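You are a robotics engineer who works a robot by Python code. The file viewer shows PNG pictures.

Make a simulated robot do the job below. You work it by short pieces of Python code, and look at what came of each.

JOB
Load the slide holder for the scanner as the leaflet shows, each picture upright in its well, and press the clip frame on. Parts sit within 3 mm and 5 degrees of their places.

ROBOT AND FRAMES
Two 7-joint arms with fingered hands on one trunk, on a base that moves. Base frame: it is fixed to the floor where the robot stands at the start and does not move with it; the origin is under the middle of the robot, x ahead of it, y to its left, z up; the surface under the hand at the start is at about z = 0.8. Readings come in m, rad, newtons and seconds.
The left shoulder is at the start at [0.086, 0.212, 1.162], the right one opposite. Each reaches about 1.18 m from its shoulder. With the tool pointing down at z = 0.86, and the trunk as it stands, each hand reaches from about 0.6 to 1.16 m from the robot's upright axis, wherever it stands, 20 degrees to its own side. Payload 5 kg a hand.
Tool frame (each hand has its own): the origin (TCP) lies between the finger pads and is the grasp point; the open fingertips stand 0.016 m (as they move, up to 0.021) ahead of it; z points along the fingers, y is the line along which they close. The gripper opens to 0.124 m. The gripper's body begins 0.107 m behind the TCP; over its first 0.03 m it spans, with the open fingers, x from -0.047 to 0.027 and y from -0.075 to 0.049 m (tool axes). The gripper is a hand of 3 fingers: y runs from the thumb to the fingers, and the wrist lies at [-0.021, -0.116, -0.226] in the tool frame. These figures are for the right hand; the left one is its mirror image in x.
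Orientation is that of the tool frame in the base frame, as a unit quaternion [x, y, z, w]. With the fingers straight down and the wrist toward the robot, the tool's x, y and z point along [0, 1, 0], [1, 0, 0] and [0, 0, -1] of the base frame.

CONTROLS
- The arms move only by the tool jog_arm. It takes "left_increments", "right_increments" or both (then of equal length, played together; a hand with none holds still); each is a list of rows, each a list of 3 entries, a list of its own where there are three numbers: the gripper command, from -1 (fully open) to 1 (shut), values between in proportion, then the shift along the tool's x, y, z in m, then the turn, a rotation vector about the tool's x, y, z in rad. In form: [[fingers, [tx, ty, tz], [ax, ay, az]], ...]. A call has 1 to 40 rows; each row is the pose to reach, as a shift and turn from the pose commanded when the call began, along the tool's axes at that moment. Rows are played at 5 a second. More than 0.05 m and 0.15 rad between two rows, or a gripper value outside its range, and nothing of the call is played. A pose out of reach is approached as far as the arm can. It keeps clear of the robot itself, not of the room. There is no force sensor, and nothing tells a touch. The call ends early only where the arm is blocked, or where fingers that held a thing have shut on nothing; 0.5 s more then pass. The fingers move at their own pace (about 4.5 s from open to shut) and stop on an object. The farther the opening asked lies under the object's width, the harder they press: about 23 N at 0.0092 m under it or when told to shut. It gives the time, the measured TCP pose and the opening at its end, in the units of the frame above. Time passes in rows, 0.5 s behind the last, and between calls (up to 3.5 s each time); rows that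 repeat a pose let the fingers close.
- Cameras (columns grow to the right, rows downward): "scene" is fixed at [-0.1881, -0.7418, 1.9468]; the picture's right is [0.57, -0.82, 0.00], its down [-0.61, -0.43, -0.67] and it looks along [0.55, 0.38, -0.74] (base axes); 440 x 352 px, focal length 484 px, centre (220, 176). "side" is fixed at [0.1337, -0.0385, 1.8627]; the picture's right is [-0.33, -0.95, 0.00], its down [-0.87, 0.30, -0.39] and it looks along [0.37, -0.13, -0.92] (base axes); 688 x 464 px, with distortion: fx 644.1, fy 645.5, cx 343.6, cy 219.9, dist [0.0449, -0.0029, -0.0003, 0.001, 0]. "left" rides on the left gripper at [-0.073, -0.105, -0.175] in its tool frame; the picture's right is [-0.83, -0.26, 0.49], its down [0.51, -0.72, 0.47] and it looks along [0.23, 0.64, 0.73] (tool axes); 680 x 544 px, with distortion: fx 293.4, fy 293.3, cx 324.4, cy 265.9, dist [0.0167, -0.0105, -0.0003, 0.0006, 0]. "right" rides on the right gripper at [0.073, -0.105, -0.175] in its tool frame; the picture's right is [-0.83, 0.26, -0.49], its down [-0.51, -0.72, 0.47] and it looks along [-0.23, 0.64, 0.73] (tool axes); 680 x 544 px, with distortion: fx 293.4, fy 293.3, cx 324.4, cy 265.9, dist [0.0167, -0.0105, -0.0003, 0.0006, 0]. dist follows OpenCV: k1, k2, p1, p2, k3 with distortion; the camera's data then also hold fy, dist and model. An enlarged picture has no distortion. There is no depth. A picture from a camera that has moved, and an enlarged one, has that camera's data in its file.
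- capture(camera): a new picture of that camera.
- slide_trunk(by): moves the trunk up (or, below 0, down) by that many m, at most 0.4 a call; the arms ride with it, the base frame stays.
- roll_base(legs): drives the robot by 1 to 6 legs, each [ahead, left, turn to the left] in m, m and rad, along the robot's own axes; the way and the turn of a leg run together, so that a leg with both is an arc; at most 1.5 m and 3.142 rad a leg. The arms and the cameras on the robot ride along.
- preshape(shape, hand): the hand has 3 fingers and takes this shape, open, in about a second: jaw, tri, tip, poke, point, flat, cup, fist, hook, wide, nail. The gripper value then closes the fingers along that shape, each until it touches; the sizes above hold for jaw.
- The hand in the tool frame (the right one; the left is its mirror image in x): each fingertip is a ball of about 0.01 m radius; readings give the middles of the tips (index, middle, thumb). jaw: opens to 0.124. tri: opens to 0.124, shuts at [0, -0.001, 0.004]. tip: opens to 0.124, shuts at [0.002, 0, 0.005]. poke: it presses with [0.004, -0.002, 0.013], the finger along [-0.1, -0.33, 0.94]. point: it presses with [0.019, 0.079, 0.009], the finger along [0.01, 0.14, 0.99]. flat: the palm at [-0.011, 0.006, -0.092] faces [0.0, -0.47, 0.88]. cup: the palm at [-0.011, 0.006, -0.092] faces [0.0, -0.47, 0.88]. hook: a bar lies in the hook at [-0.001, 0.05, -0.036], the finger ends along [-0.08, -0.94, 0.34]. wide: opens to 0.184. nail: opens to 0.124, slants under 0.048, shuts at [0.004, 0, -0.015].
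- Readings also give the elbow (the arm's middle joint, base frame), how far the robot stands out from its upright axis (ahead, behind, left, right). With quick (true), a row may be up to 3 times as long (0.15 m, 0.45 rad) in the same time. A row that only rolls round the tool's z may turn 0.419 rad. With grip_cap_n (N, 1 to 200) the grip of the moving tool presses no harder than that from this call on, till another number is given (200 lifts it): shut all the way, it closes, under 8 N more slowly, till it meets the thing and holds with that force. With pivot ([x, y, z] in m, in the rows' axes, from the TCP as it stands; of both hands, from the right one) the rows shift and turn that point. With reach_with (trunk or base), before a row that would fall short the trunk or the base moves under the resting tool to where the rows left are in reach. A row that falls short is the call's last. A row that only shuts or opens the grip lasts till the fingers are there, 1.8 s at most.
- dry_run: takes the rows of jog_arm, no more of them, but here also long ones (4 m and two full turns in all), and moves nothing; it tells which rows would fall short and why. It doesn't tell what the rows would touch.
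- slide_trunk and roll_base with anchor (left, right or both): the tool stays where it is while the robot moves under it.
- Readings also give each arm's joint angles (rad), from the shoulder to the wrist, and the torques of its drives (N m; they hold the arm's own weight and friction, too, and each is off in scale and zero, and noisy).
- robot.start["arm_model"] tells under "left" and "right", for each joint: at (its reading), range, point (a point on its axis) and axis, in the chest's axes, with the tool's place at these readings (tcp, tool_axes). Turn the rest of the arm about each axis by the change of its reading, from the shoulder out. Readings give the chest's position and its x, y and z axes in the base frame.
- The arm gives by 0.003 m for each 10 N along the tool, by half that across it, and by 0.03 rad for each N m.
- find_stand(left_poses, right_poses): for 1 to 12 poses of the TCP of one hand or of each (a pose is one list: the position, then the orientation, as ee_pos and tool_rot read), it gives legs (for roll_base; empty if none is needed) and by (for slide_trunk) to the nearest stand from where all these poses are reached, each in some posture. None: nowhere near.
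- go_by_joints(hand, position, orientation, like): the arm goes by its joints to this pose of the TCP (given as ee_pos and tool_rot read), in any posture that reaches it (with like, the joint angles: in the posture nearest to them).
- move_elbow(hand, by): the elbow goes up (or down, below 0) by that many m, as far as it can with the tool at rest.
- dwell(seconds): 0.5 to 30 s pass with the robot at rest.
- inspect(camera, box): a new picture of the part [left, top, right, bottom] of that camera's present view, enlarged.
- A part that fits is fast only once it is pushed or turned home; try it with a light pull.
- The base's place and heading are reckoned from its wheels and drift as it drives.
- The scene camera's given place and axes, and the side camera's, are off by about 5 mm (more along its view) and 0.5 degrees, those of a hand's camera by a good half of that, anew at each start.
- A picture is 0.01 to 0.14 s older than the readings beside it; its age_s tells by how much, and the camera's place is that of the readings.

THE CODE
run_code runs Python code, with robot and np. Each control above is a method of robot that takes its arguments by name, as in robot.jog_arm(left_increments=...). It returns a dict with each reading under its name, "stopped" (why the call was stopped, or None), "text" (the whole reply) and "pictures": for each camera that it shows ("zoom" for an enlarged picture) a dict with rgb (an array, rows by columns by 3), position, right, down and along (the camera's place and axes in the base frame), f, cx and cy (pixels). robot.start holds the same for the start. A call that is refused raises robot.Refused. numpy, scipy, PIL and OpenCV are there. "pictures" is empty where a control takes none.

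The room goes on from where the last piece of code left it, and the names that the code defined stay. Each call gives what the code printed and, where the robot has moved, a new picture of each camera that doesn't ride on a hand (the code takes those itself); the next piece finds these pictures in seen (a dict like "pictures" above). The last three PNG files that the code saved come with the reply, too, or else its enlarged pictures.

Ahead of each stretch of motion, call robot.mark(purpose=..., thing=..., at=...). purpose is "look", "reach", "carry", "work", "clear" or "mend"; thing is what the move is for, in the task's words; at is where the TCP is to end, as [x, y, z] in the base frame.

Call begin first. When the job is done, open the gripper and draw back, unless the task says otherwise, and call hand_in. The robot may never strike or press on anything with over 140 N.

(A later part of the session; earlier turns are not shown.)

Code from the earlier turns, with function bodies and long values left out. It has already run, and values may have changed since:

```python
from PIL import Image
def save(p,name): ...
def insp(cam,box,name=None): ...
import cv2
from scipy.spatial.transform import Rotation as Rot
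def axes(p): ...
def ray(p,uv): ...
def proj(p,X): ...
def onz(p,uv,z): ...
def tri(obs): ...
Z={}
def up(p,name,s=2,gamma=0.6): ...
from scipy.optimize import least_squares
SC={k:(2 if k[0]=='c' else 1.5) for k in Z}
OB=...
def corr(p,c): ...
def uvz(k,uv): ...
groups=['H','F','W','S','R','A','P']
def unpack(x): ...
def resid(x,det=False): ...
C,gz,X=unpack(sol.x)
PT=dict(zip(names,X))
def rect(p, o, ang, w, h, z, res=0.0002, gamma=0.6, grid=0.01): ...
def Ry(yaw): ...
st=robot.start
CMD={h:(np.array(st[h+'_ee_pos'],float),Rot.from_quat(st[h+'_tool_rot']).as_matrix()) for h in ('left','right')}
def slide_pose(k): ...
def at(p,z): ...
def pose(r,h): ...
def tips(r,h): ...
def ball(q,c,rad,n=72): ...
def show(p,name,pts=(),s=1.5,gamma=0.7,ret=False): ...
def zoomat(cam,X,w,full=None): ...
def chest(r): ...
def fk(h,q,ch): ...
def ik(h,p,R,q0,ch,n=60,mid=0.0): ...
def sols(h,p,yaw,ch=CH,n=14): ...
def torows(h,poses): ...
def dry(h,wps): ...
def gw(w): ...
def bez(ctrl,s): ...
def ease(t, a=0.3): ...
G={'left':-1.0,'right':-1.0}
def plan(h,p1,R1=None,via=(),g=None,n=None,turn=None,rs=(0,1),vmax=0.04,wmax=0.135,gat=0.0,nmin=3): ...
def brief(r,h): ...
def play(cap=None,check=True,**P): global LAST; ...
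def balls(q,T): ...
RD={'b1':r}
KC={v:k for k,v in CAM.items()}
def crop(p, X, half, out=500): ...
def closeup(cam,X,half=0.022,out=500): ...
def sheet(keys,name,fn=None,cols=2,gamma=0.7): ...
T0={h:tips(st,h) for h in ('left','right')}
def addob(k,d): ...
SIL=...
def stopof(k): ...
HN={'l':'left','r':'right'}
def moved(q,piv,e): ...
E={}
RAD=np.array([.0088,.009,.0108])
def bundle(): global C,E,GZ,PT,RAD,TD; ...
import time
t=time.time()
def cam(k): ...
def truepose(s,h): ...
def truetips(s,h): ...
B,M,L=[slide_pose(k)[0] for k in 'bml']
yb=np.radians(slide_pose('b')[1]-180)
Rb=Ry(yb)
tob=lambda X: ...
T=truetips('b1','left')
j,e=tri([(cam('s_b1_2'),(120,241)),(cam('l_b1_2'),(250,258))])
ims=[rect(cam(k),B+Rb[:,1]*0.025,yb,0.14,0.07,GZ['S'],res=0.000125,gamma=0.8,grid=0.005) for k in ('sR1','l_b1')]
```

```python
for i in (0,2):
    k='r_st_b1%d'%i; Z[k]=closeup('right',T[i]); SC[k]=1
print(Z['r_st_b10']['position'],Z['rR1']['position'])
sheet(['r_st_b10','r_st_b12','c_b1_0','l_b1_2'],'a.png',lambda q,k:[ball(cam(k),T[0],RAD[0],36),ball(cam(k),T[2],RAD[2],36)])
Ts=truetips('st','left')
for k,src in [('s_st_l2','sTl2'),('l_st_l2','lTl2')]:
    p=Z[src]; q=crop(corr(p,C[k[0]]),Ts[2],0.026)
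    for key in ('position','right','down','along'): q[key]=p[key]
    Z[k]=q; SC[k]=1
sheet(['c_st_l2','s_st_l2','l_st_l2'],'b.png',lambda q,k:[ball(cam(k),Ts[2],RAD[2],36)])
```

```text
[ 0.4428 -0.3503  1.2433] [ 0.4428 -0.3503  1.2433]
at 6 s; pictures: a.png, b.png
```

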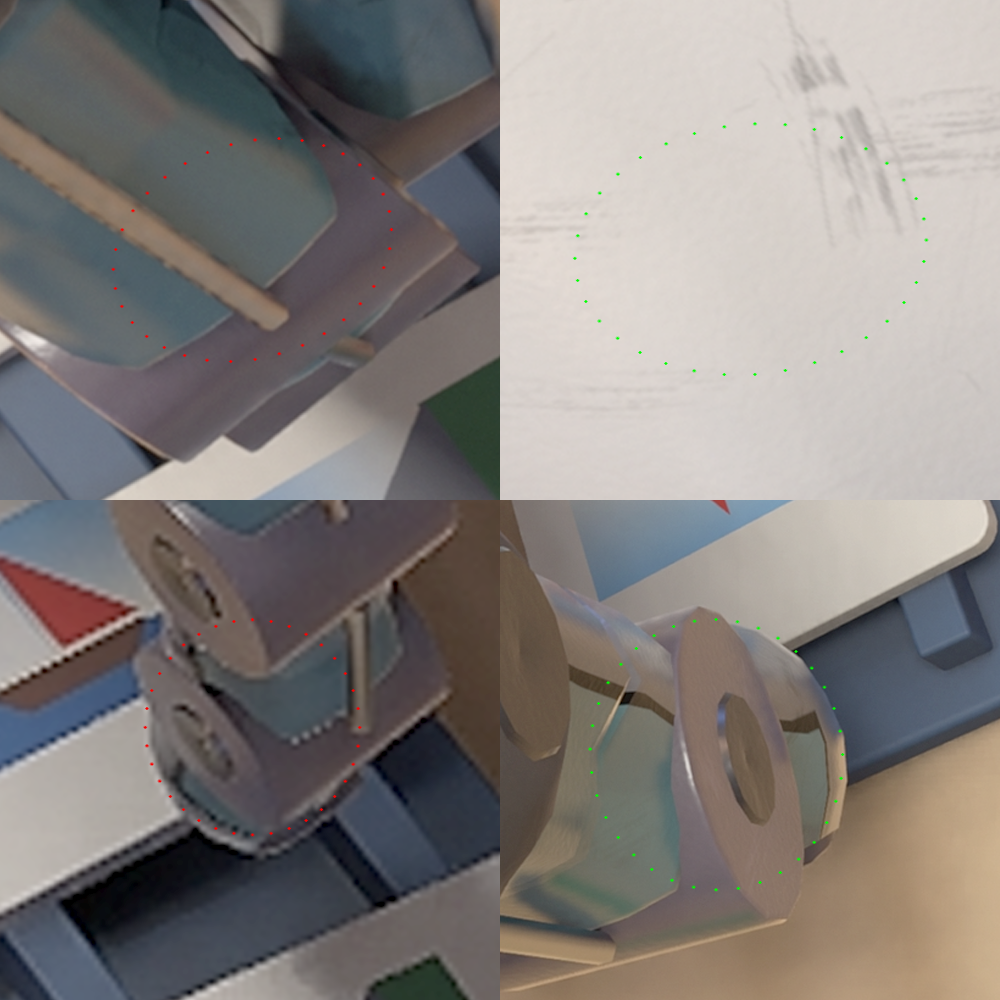

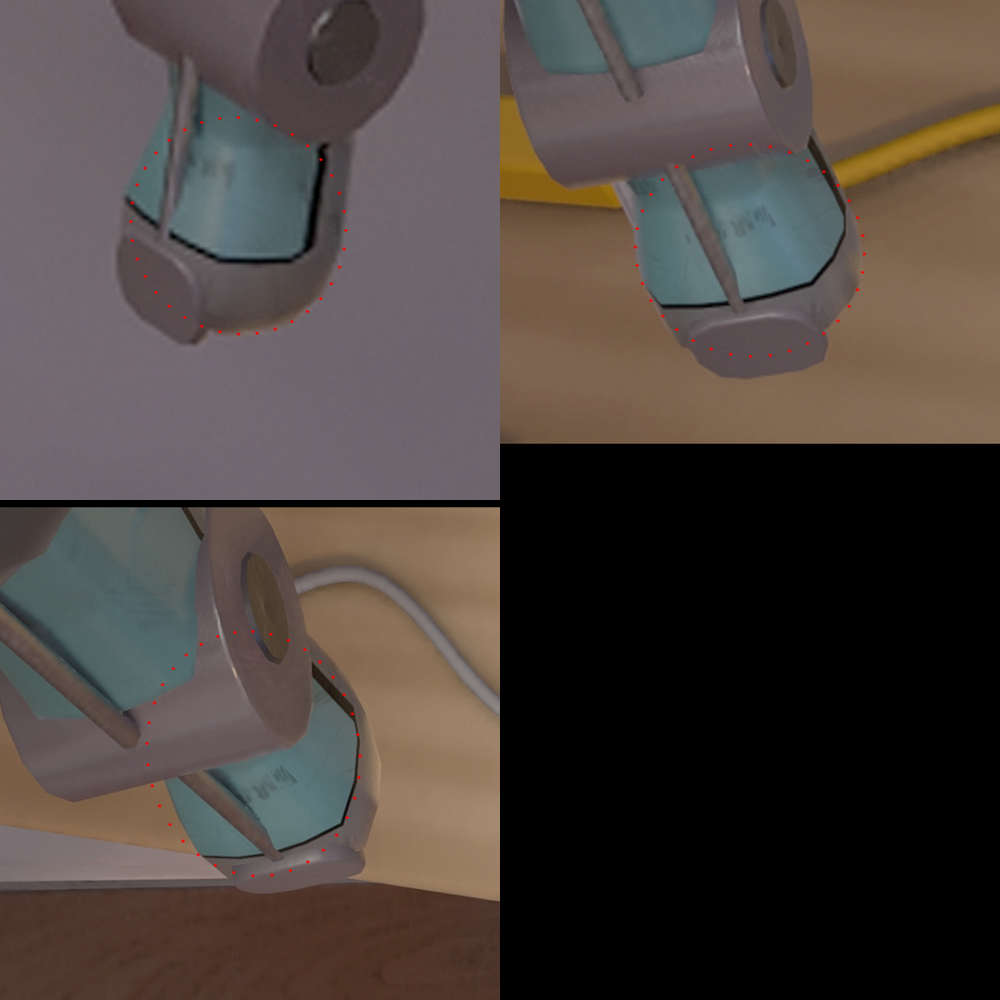

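```python
d=Rb@np.array([0.47,32.7-36.37,25.3-7.0])/1000
p0=CMD['left'][0]
ps=plan('left',p0+d,via=[p0+d*[1,1,0.3]],n=5)
r=play(left=ps,check=False); RD['b2']=r
print('read move',pose(r,'left')[0]-pose(RD['b1'],'left')[0],'cmd',d)
def tipviews(s,h,T,cams=None):
    ks=[]
    for c in cams or ('side','scene',h):
        for i in (0,2):
            k=KC[c]+'_%s_%d'%(s,i); Z[k]=closeup(c,T[i]); SC[k]=1; ks.append(k)
    return ks
T2=T+d; E['b2','left']=E['b1','left'].copy()
ks=tipviews('b2','left',T2)
fn=lambda q,k:[ball(cam(k),T2[0],RAD[0],36),ball(cam(k),T2[2],RAD[2],36),proj(cam(k),list(PT.values()))]
sheet(ks[:4],'a.png',fn); sheet(ks[4:],'b.png',fn)
```

```text
left t 8.0 stopped None pos [0.5267, -0.2159, 0.8271] cmd [ 0.527  -0.216   0.8267] w 0.0579 tips [[-0.0002, 0.0381, 0.0055], [0.0138, -0.0039, -0.0559], [-0.0004, -0.0397, 0.004]]
   rot err [ 0.0004  0.002  -0.0025] q [1.569, 0.244, -1.183, 1.85, 1.401, -1.351, -0.522] tau [33.49, -4.92, 14.42, 9.2, 0.74, 1.31, 0.0] elbow [0.4909, 0.2961, 0.9197] chest [0.0684, 0.0003, 1.1739]
read move [ 0.0016  0.0016 -0.0172] cmd [ 0.0018  0.0032 -0.0183]
at 8 s; pictures: scene, side, a.png, b.png
```

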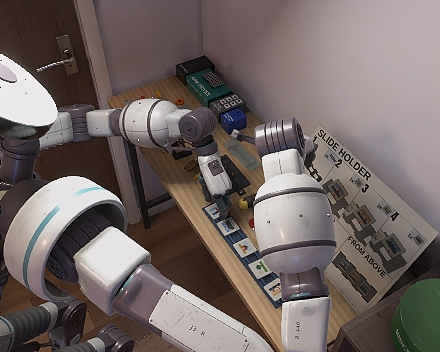

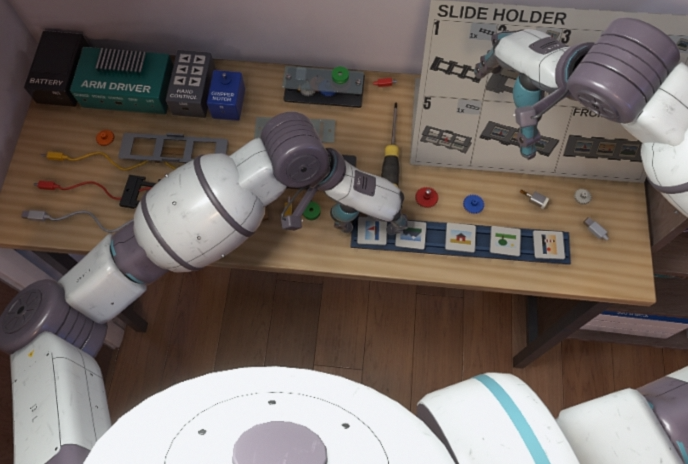

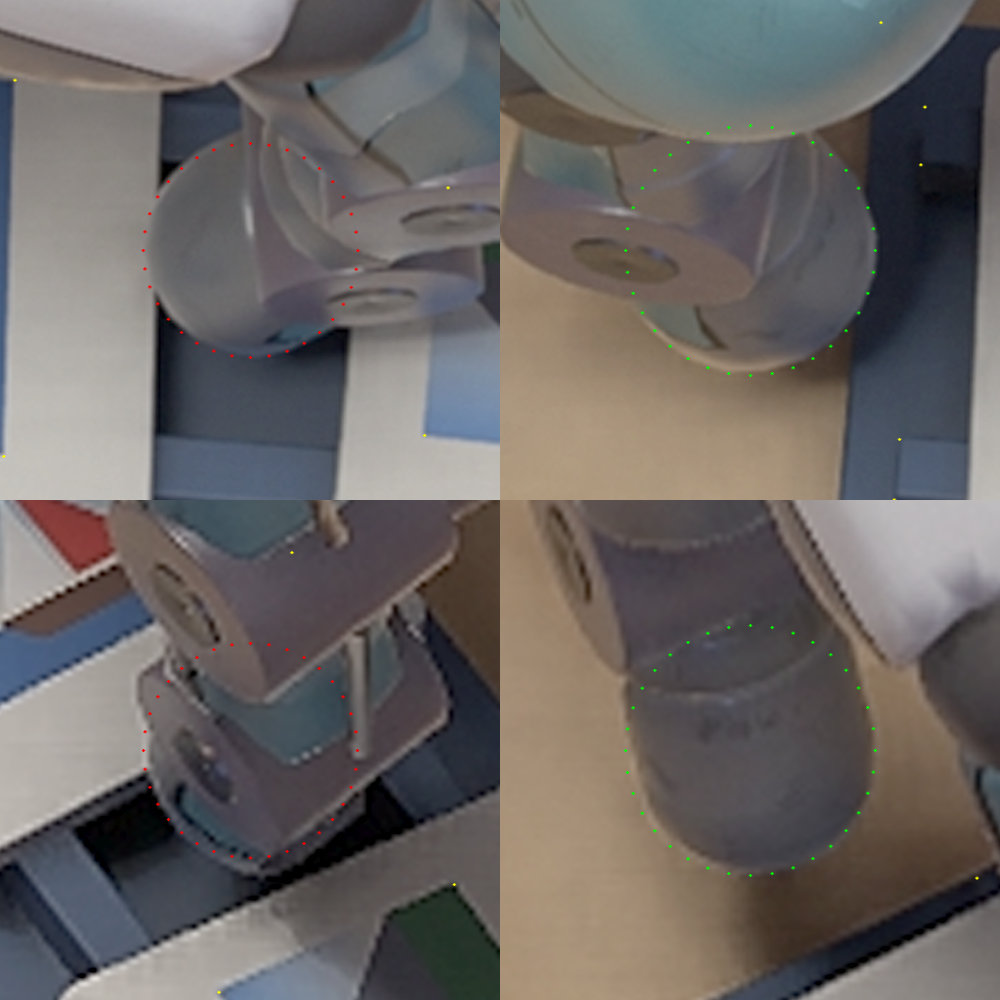

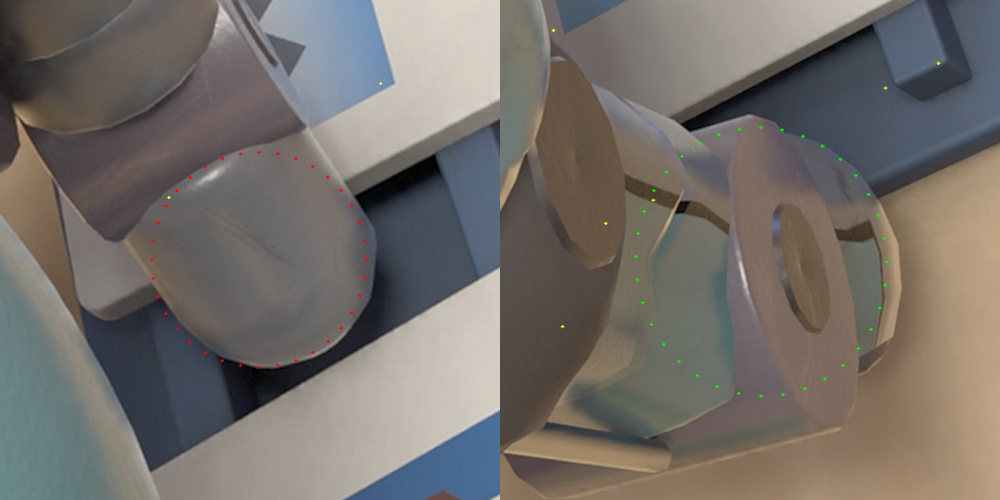

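```python
p0,R0=CMD['left']; g=G['left']
wp=[(32.6,6.0),(32.1,5.3),(30.8,5.1),(29.3,5.0),(28.1,5.0),(27.8,4.8),(28.8,3.4),(29.5,1.6),(29.7,0.5),(29.7,0.2)]
ps=[(g,p0+Rb@np.array([0,cy-32.7,7.0-h])/1000,R0) for cy,h in wp]
r=play(left=ps,check=False); RD['b3']=r
T3=T2+ps[-1][1]-p0; E['b3','left']=np.zeros(6)
for c,nm,w in [('left','a.png',190),('side','b.png',115),('scene','c.png',60)]:
    k=KC[c]+'_b3'; Z[k]=zoomat(c,B,w); SC[k]=2 if c=='scene' else 1.5; q=cam(k)
    show(Z[k],nm,[ball(q,T3[0],RAD[0],36),ball(q,T3[2],RAD[2],36),proj(q,list(PT.values()))],s=SC[k])
```

```text
left t 10.4 stopped None pos [0.5281, -0.214, 0.8214] cmd [ 0.5281 -0.2132  0.8199] w 0.0567 tips [[-0.0002, 0.0381, 0.0055], [0.0138, -0.0039, -0.0559], [0.0005, -0.0382, 0.0038]]
   rot err [-0.0039  0.0008 -0.0025] q [1.56, 0.25, -1.183, 1.848, 1.4, -1.346, -0.532] tau [31.75, -3.94, 12.89, 8.72, 0.54, 0.91, -0.05] elbow [0.492, 0.3006, 0.9161] chest [0.0683, 0.0004, 1.1739]
at 10 s; pictures: scene, side, a.png, b.png, c.png
```

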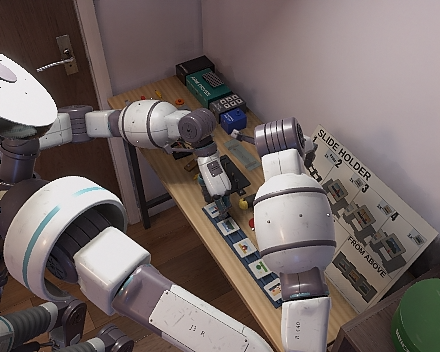

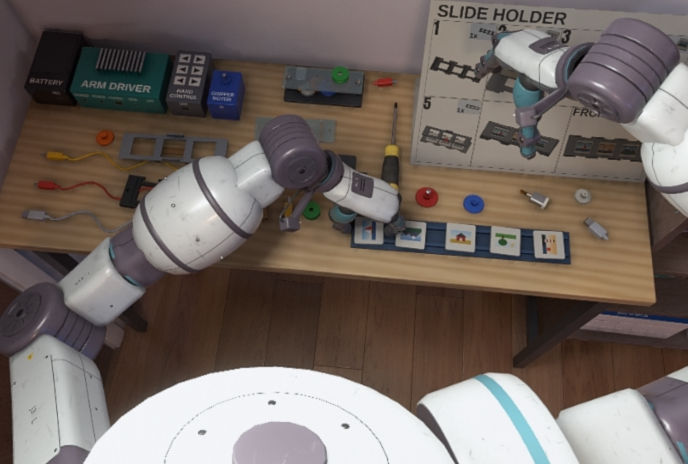

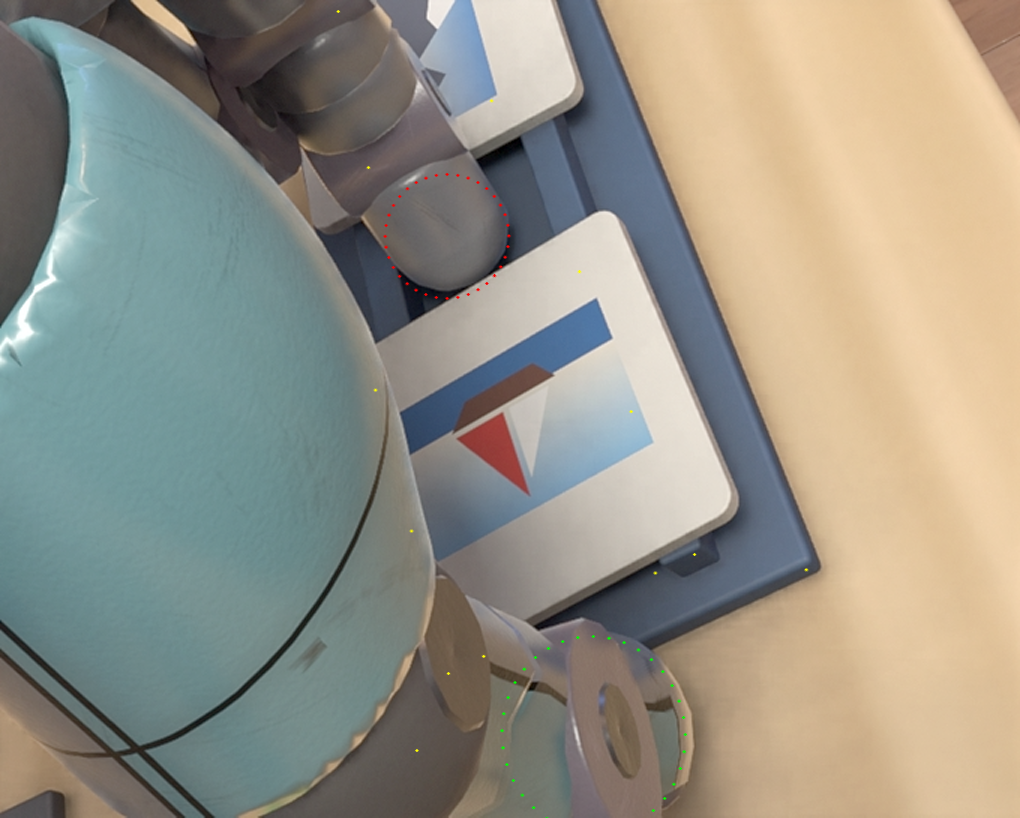

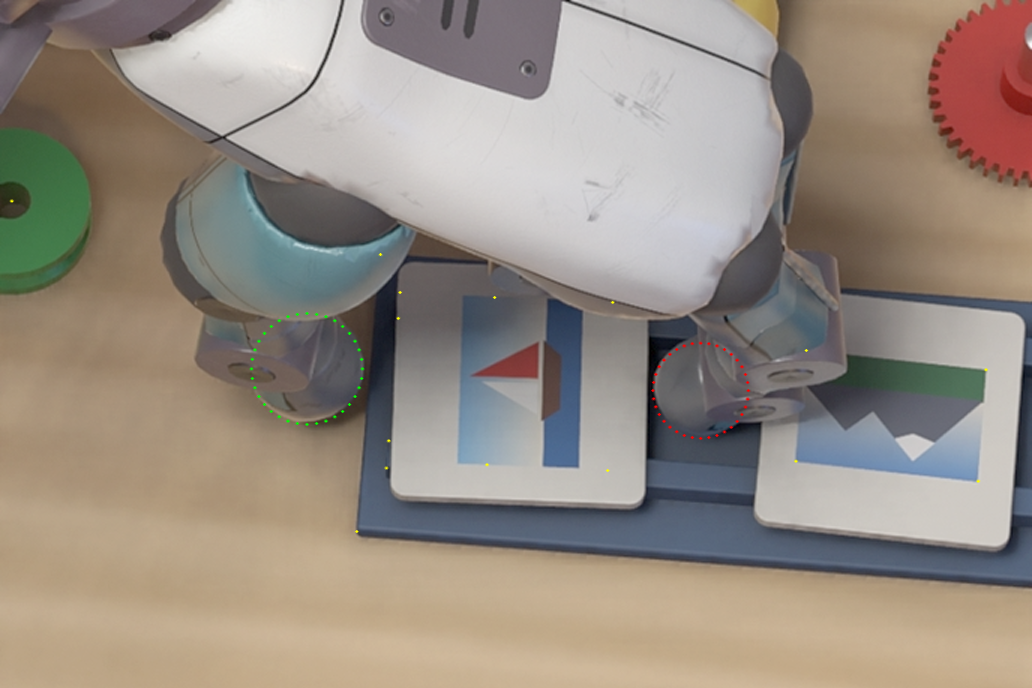

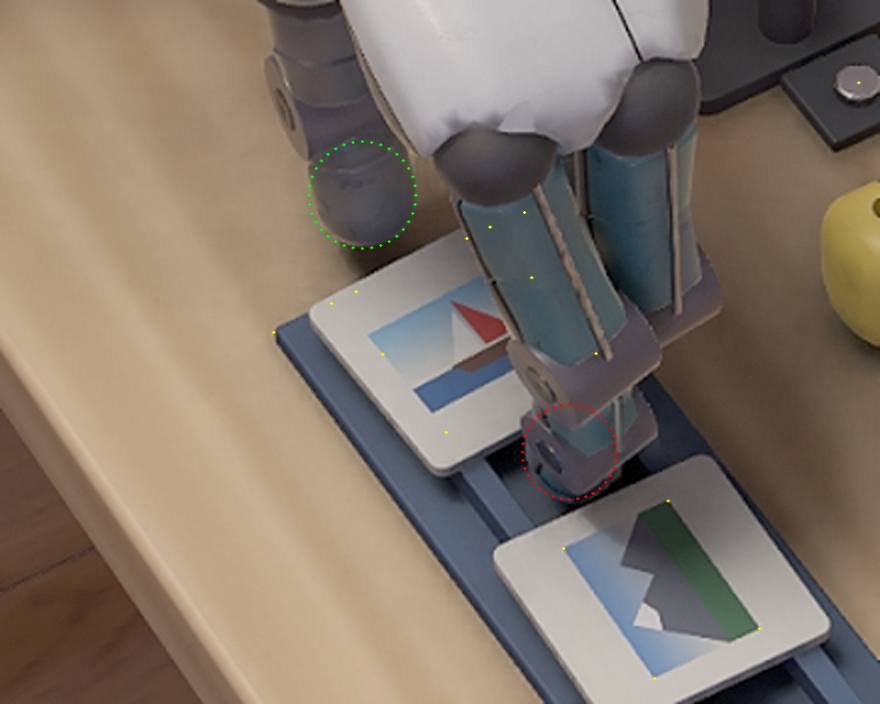

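```python
def force_at(r0,r1,h,X):
    _,_,P,A=fk(h,r1[h+'_joint angles'],chest(r1)); J=np.cross(A,X-P)
    dt=np.array(r1[h+'_joint torques'])-np.array(r0[h+'_joint torques']); w=1/np.array([.5,.5,.4,.4,.06,.05,.03])
    F=np.linalg.lstsq(-J*w[:,None],dt*w,rcond=None)[0]
    return F,(-J@F-dt)*w
for i in (0,2): print(i,force_at(RD['b2'],RD['b3'],'left',T3[i]))
def sameview(k_old,c):
    # present picture of a hand camera in the pixel frame of an older close-up
    o=Z[k_old]; full=robot.capture(camera=c)['pictures'][c]
    dc=np.array([(250-o['cx'])/o['f'],(250-o['cy'])/o['f'],1]); X=full['position']+axes(full)@dc*0.2
    p=zoomat(c,X,114,full); s=o['f']/p['f']
    return cv2.warpAffine(np.asarray(p['rgb']).astype(np.uint8),np.array([[s,0,o['cx']-s*p['cx']],[0,s,o['cy']-s*p['cy']]]),(500,500),flags=cv2.INTER_CUBIC)
Image.fromarray(np.vstack([np.hstack([Z[k]['rgb'] for k in ('l_b2_0','l_b2_2')]),np.hstack([sameview(k,'left') for k in ('l_b2_0','l_b2_2')])])).save('b.png')
ks=tipviews('b3','left',T3)
fn=lambda q,k:[ball(cam(k),T3[0],RAD[0],36),ball(cam(k),T3[2],RAD[2],36),proj(cam(k),list(PT.values()))]
sheet(ks[:4],'a.png',fn,gamma=0.5)
```

```text
0 (array([ 0.3358, -0.0033,  3.1358]), array([ 0.5598, -0.6475, -0.2151, -0.342 , -0.1164, -0.1578,  0.5273]))
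2 (array([ 0.0274, -0.8086,  3.4897]), array([ 0.2667,  0.4202, -0.0183, -0.8834, -0.0464,  0.2028,  0.5784]))
at 10 s; pictures: b.png, a.png
```

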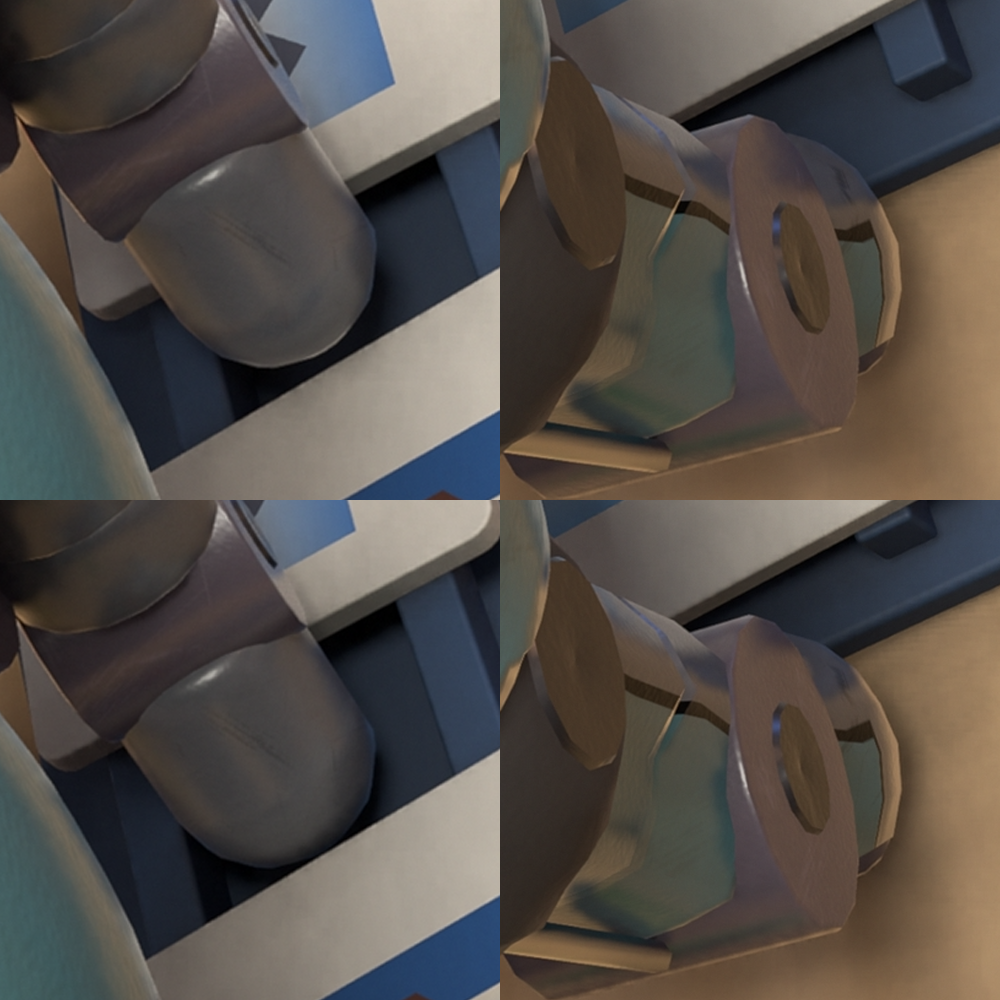

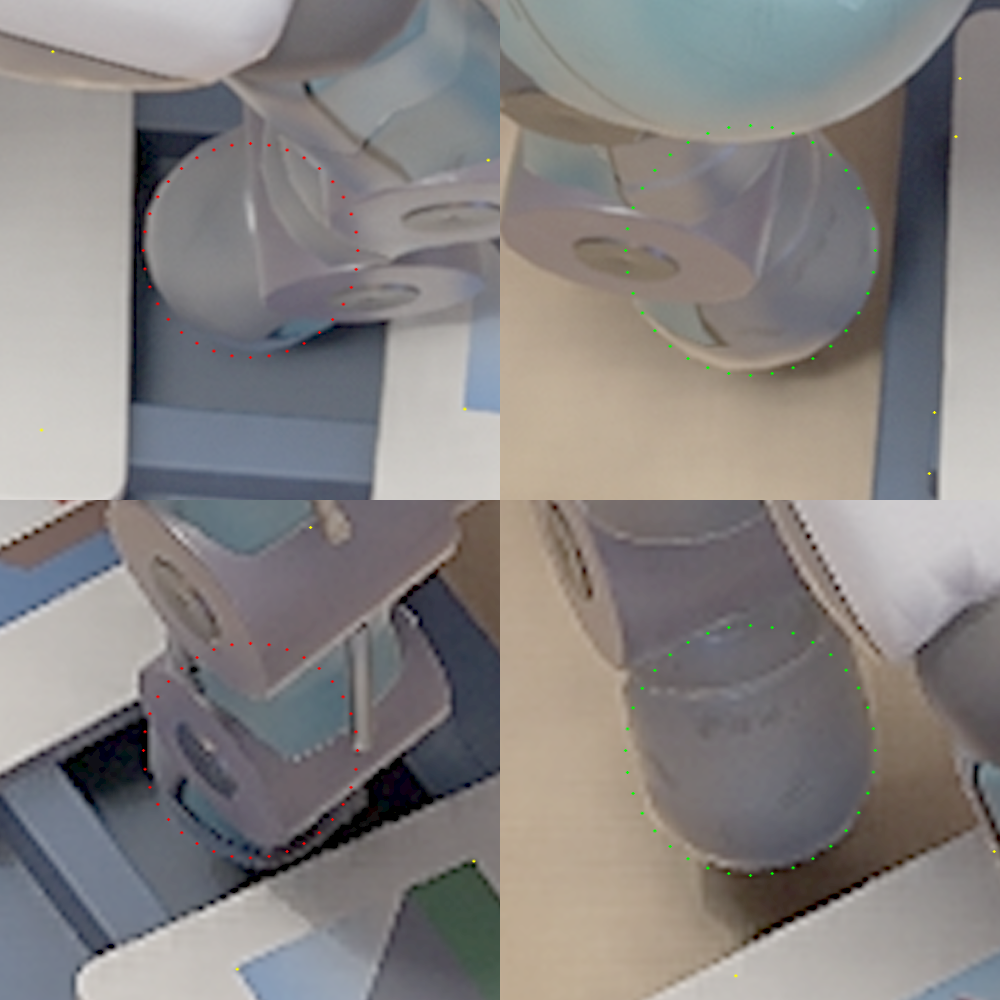

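```python
p0,R0=CMD['left']; p1=p0+[0,0,0.0015]
r=play(left=[(G['left'],p1,R0),(1,p1,R0),(1,p1,R0)],cap=7,check=False); RD['b4']=r
T4=T3+[0,0,0.0015]; E['b4','left']=np.zeros(6)
print(force_at(RD['b2'],r,'left',p1))
for c,nm,w in [('left','a.png',190),('side','b.png',115),('scene','c.png',60)]:
    k=KC[c]+'_b4'; Z[k]=zoomat(c,B,w); SC[k]=2 if c=='scene' else 1.5; q=cam(k)
    show(Z[k],nm,[proj(q,list(PT.values()))],s=SC[k])
print(r['text'])
```

```text
left t 12.0 stopped None pos [0.5276, -0.2142, 0.8224] cmd [ 0.5281 -0.2132  0.8214] w 0.0442 tips [[-0.0008, 0.0293, 0.0052], [0.0132, -0.0038, -0.0655], [0.0007, -0.0353, 0.0029]]
   rot err [-0.0004 -0.002  -0.0025] q [1.564, 0.25, -1.183, 1.85, 1.4, -1.349, -0.531] tau [33.37, -5.26, 13.67, 8.79, 0.75, 1.09, 0.05] elbow [0.4903, 0.2978, 0.9169] chest [0.0684, 0.0003, 1.1739]
(array([ 0.4715, -0.4325,  0.9414]), array([-0.916 ,  1.257 ,  0.3884,  0.8631,  0.4914,  0.2228, -1.3178]))
time_s: 12.0
left_ee_pos: [0.5276, -0.2142, 0.8224]
left_tool_rot: [0.982, -0.19, 0.001, 0.0]
left_width: 0.0442
left_shape: tip
left_fingertips: [[-0.0008, 0.0293, 0.0052], [0.0132, -0.0038, -0.0655], [0.0007, -0.0353, 0.0029]]
left_joint angles: [1.564, 0.25, -1.183, 1.85, 1.4, -1.349, -0.531]
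left_joint torques: [33.37, -5.26, 13.67, 8.79, 0.75, 1.09, 0.05]
left_elbow: [0.4903, 0.2978, 0.9169]
right_ee_pos: [0.547, -0.423, 1.067]
right_tool_rot: [0.707, 0.707, 0.001, 0.0]
right_width: 0.1235
right_shape: jaw
right_fingertips: [[0.0084, 0.0713, 0.0036], [-0.0163, 0.0725, 0.0049], [-0.0004, -0.0719, 0.0023]]
right_joint angles: [0.445, 1.428, 0.553, 2.313, 1.347, -1.482, 0.663]
right_joint torques: [12.95, 32.88, 14.58, -1.11, -0.51, 1.19, 0.29]
right_elbow: [0.1103, -0.6874, 1.1097]
left joints allow a turn about the tool's z of: [2.793, -1.92]
trunk travel left (down, up): [-0.355, 0.208]
robot x, y, heading: [-0.0005, -0.002, -0.005]
stands out: [0.668, 0.283, 0.375, 0.774]
chest position: [0.0684, 0.0003, 1.1739]
chest axes: [[0.8452, 0.0, -0.5344], [0.0, 1.0, 0.0], [0.5344, 0.0, 0.8452]]
at 12 s; pictures: scene, side, a.png, b.png, c.png
```

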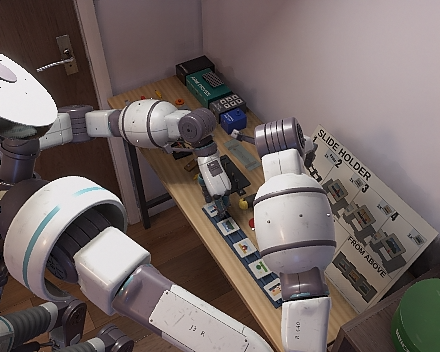

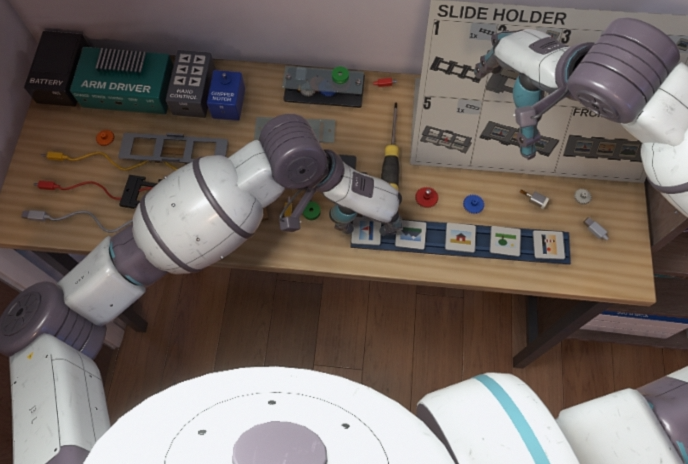

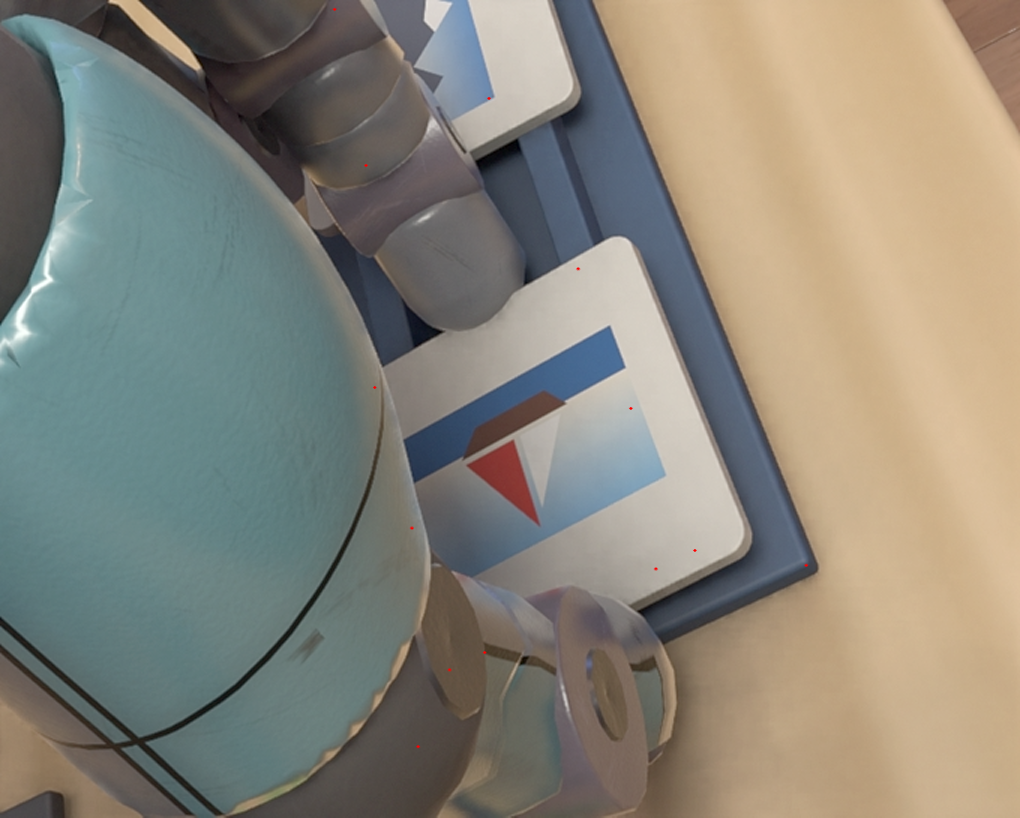

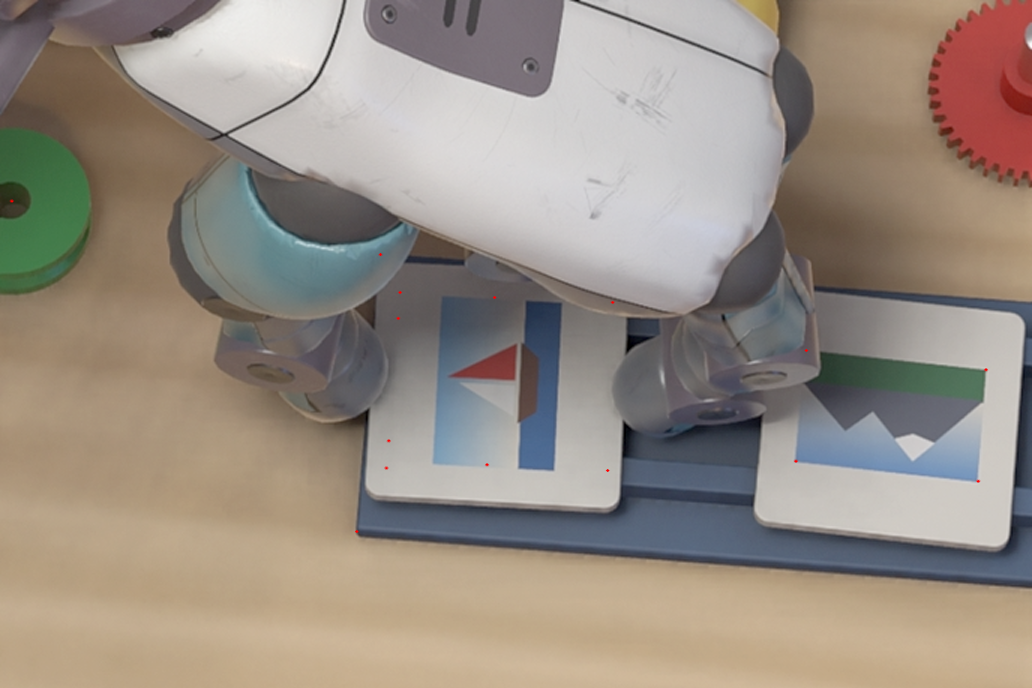

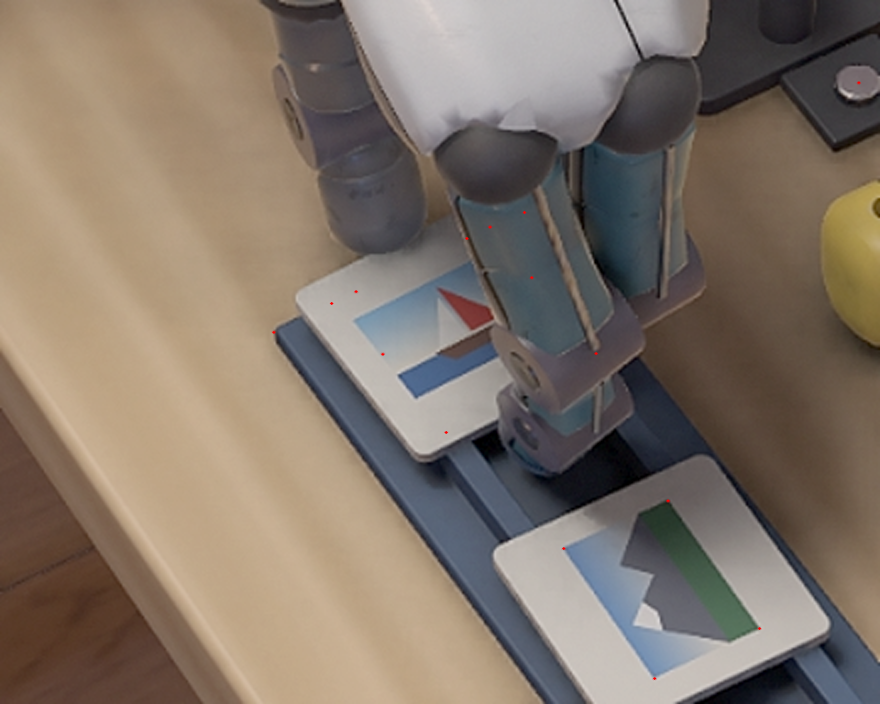

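```python
from scipy.ndimage import map_coordinates, gaussian_filter
def edge_pts(img,P,N,half,sig=1.5):
    im=gaussian_filter(np.asarray(img,float)**0.5,(sig,sig,0)); t=np.arange(-half,half+0.01,0.25); out=[];w=[]
    for p,n in zip(P,N):
        xy=p+t[:,None]*n
        pr=np.stack([map_coordinates(im[...,c],[xy[:,1],xy[:,0]],order=1,mode='nearest') for c in range(3)],1)
        g=gaussian_filter(np.linalg.norm(np.gradient(pr,axis=0),axis=1),2); i=g.argmax(); out.append(xy[i]); w.append(g[i] if 0<i<len(t)-1 else 0)
    return np.array(out),np.array(w)
def fitball(views,c0,rad,half=(16,8)):
    # views: (camera, from deg, to deg), angles in the picture, 0 right, 90 down
    c=np.array(c0)
    for hf in half:
        obs=[]
        for q,a0,a1 in views:
            P=ball(q,c,rad,120); cc=P.mean(0); N=P-cc; N/=np.linalg.norm(N,axis=1,keepdims=True)
            a=(np.degrees(np.arctan2(N[:,1],N[:,0]))-a0)%360; m=a<=(a1-a0)
            e,w=edge_pts(q['rgb'],P[m],N[m],hf); obs.append((q,ray(q,e[w>0])))
        f=lambda x:np.concatenate([(np.linalg.norm(np.cross(d,x-q['position']),axis=1)-rad)/0.0002 for q,d in obs]+[(x-c0)/0.002])
        s=least_squares(f,c,loss='cauchy',x_scale=0.001); c=s.x
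    return c,float(np.median(np.abs(s.fun)))*0.2
OFF={'left':truepose('b1','left')[0]-np.array([0.5252,-0.2192,0.845])}; print(OFF, Rot.from_matrix(truepose('b1','left')[1]@CMD['left'][1].T).as_rotvec())
T4=CMD['left'][0]+OFF['left']+np.array(r['left_fingertips'])@CMD['left'][1].T
ks=tipviews('b4','left',T4)
c2,e=fitball([(cam('s_b4_2'),-50,120),(cam('c_b4_2'),0,170)],T4[2],RAD[2]); print(tob(c2),e)
c0,e=fitball([(cam('s_b4_0'),80,240),(cam('c_b4_0'),150,200)],T4[0],RAD[0]); print(tob(c0),e)
fn=lambda q,k:[ball(cam(k),c0,RAD[0],36),ball(cam(k),c2,RAD[2],36)]
sheet(ks[:4],'a.png',fn,gamma=0.6); sheet(ks[4:],'b.png',fn)
print(tob(onz(cam('s_b4'),[uvz('s_b4',u) for u in [(442,296),(562,303),(554,470),(433,464)]],GZ['S'])))
```

```text
{'left': array([-0.0001,  0.0008, -0.0001])} [ 0.0001  0.0011 -0.0048]
[ -0.3659 -43.2433  -4.7184] 0.19578285865816913
[-0.952  21.6847 -1.6108] 0.10350267036165171
[[ 17.5839 -22.1144   0.0188]
 [ 17.2443   1.8167   0.0188]
 [-18.4595   1.3952   0.0188]
 [-18.3654 -22.4312   0.0188]]
at 12 s; pictures: a.png, b.png
```

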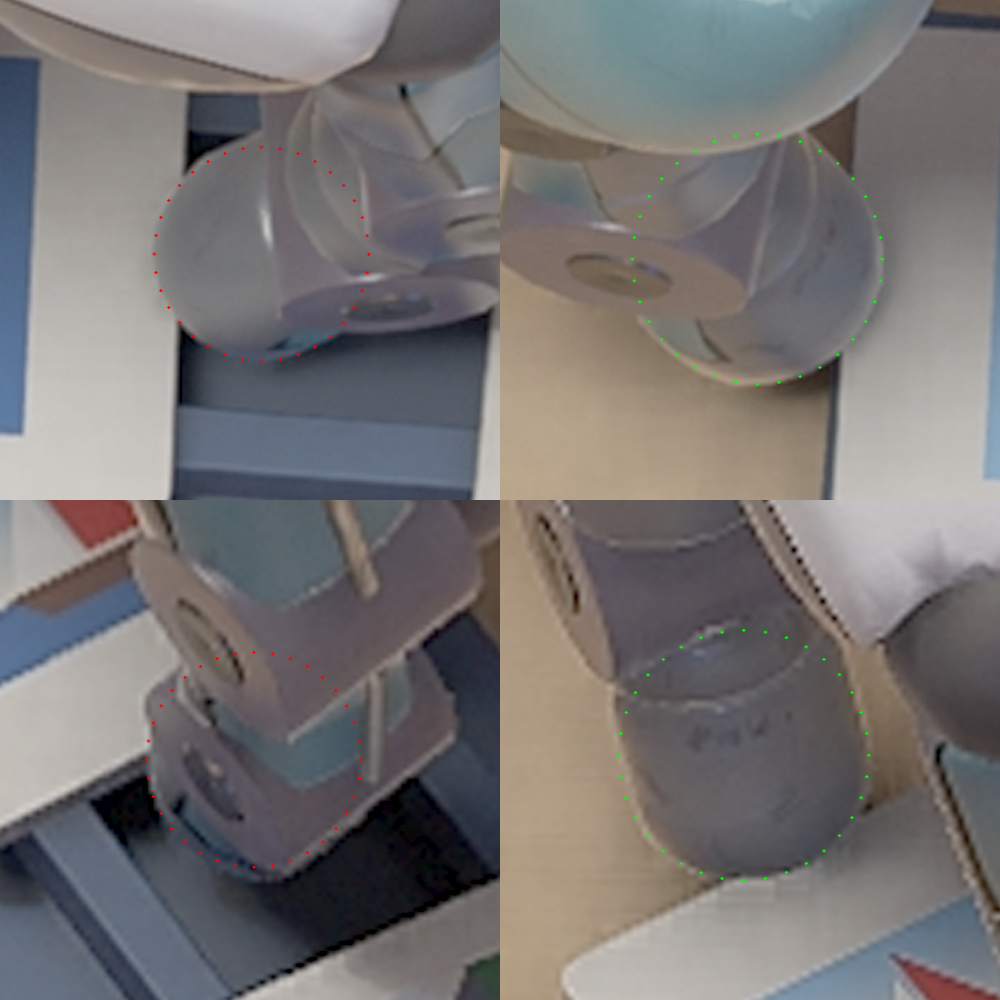

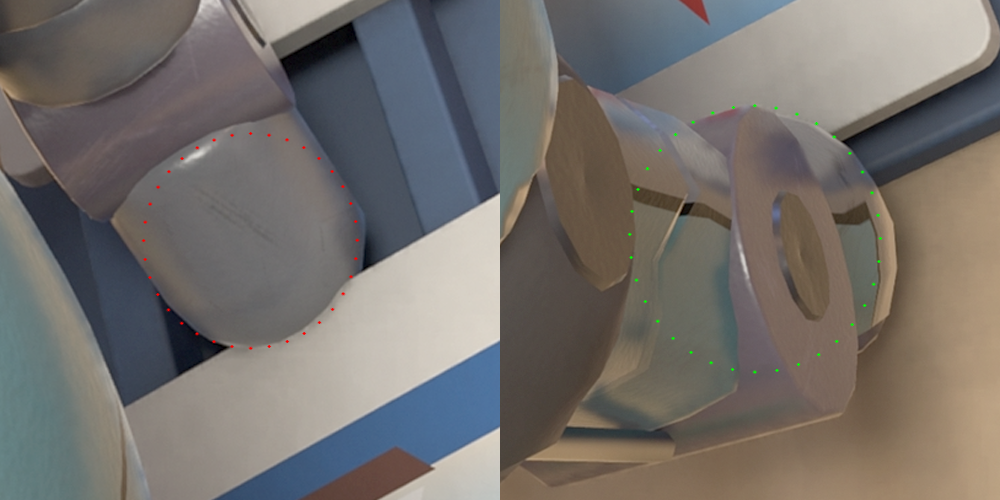

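```python
Hc=(PT['H_hL']+PT['H_hR'])/2; d=PT['H_hR']-PT['H_hL']; Ha=np.arctan2(d[1],d[0]); hu=np.array([np.cos(Ha),np.sin(Ha),0]); W=[Hc+hu*0.056*i for i in (-1,0,1)]; print(W,np.degrees(Ha))
robot.mark(purpose='carry',thing='boat slide',at=[float(W[0][0]),float(W[0][1]),0.819])
p0,R0=CMD['left']
r=play(left=[(1,p0+[0,0,z],R0) for z in (0.002,0.006,0.009)],check=False); RD['b5']=r; E['b5','left']=np.zeros(6)
Image.fromarray(np.vstack([np.hstack([Z[k]['rgb'] for k in ('l_b4_0','l_b4_2')]),np.hstack([sameview(k,'left') for k in ('l_b4_0','l_b4_2')])])).save('a.png')
for c,nm,w in [('side','b.png',115),('scene','c.png',60)]:
    k=KC[c]+'_b5'; Z[k]=zoomat(c,B,w); SC[k]=2 if c=='scene' else 1.5; q=cam(k)
    show(Z[k],nm,s=SC[k])
Z['l_b5']=zoomat('left',B,190)
```

```text
[array([0.7269, 0.1369, 0.8091]), array([0.7004, 0.0876, 0.8091]), array([0.6738, 0.0383, 0.8091])] -118.32615854176439
left t 13.1 stopped None pos [0.5286, -0.2138, 0.83] cmd [ 0.5281 -0.2132  0.8304] w 0.0371 tips [[-0.0014, 0.025, 0.0034], [0.0129, -0.0028, -0.0696], [0.0008, -0.0301, 0.0028]]
   rot err [-0.002   0.0004 -0.0025] q [1.571, 0.248, -1.176, 1.855, 1.407, -1.358, -0.52] tau [33.01, -4.98, 14.72, 9.02, 0.91, 1.22, 0.01] elbow [0.4886, 0.2981, 0.9191] chest [0.0684, 0.0003, 1.1739]
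at 13 s; pictures: scene, side, a.png, b.png, c.png
```

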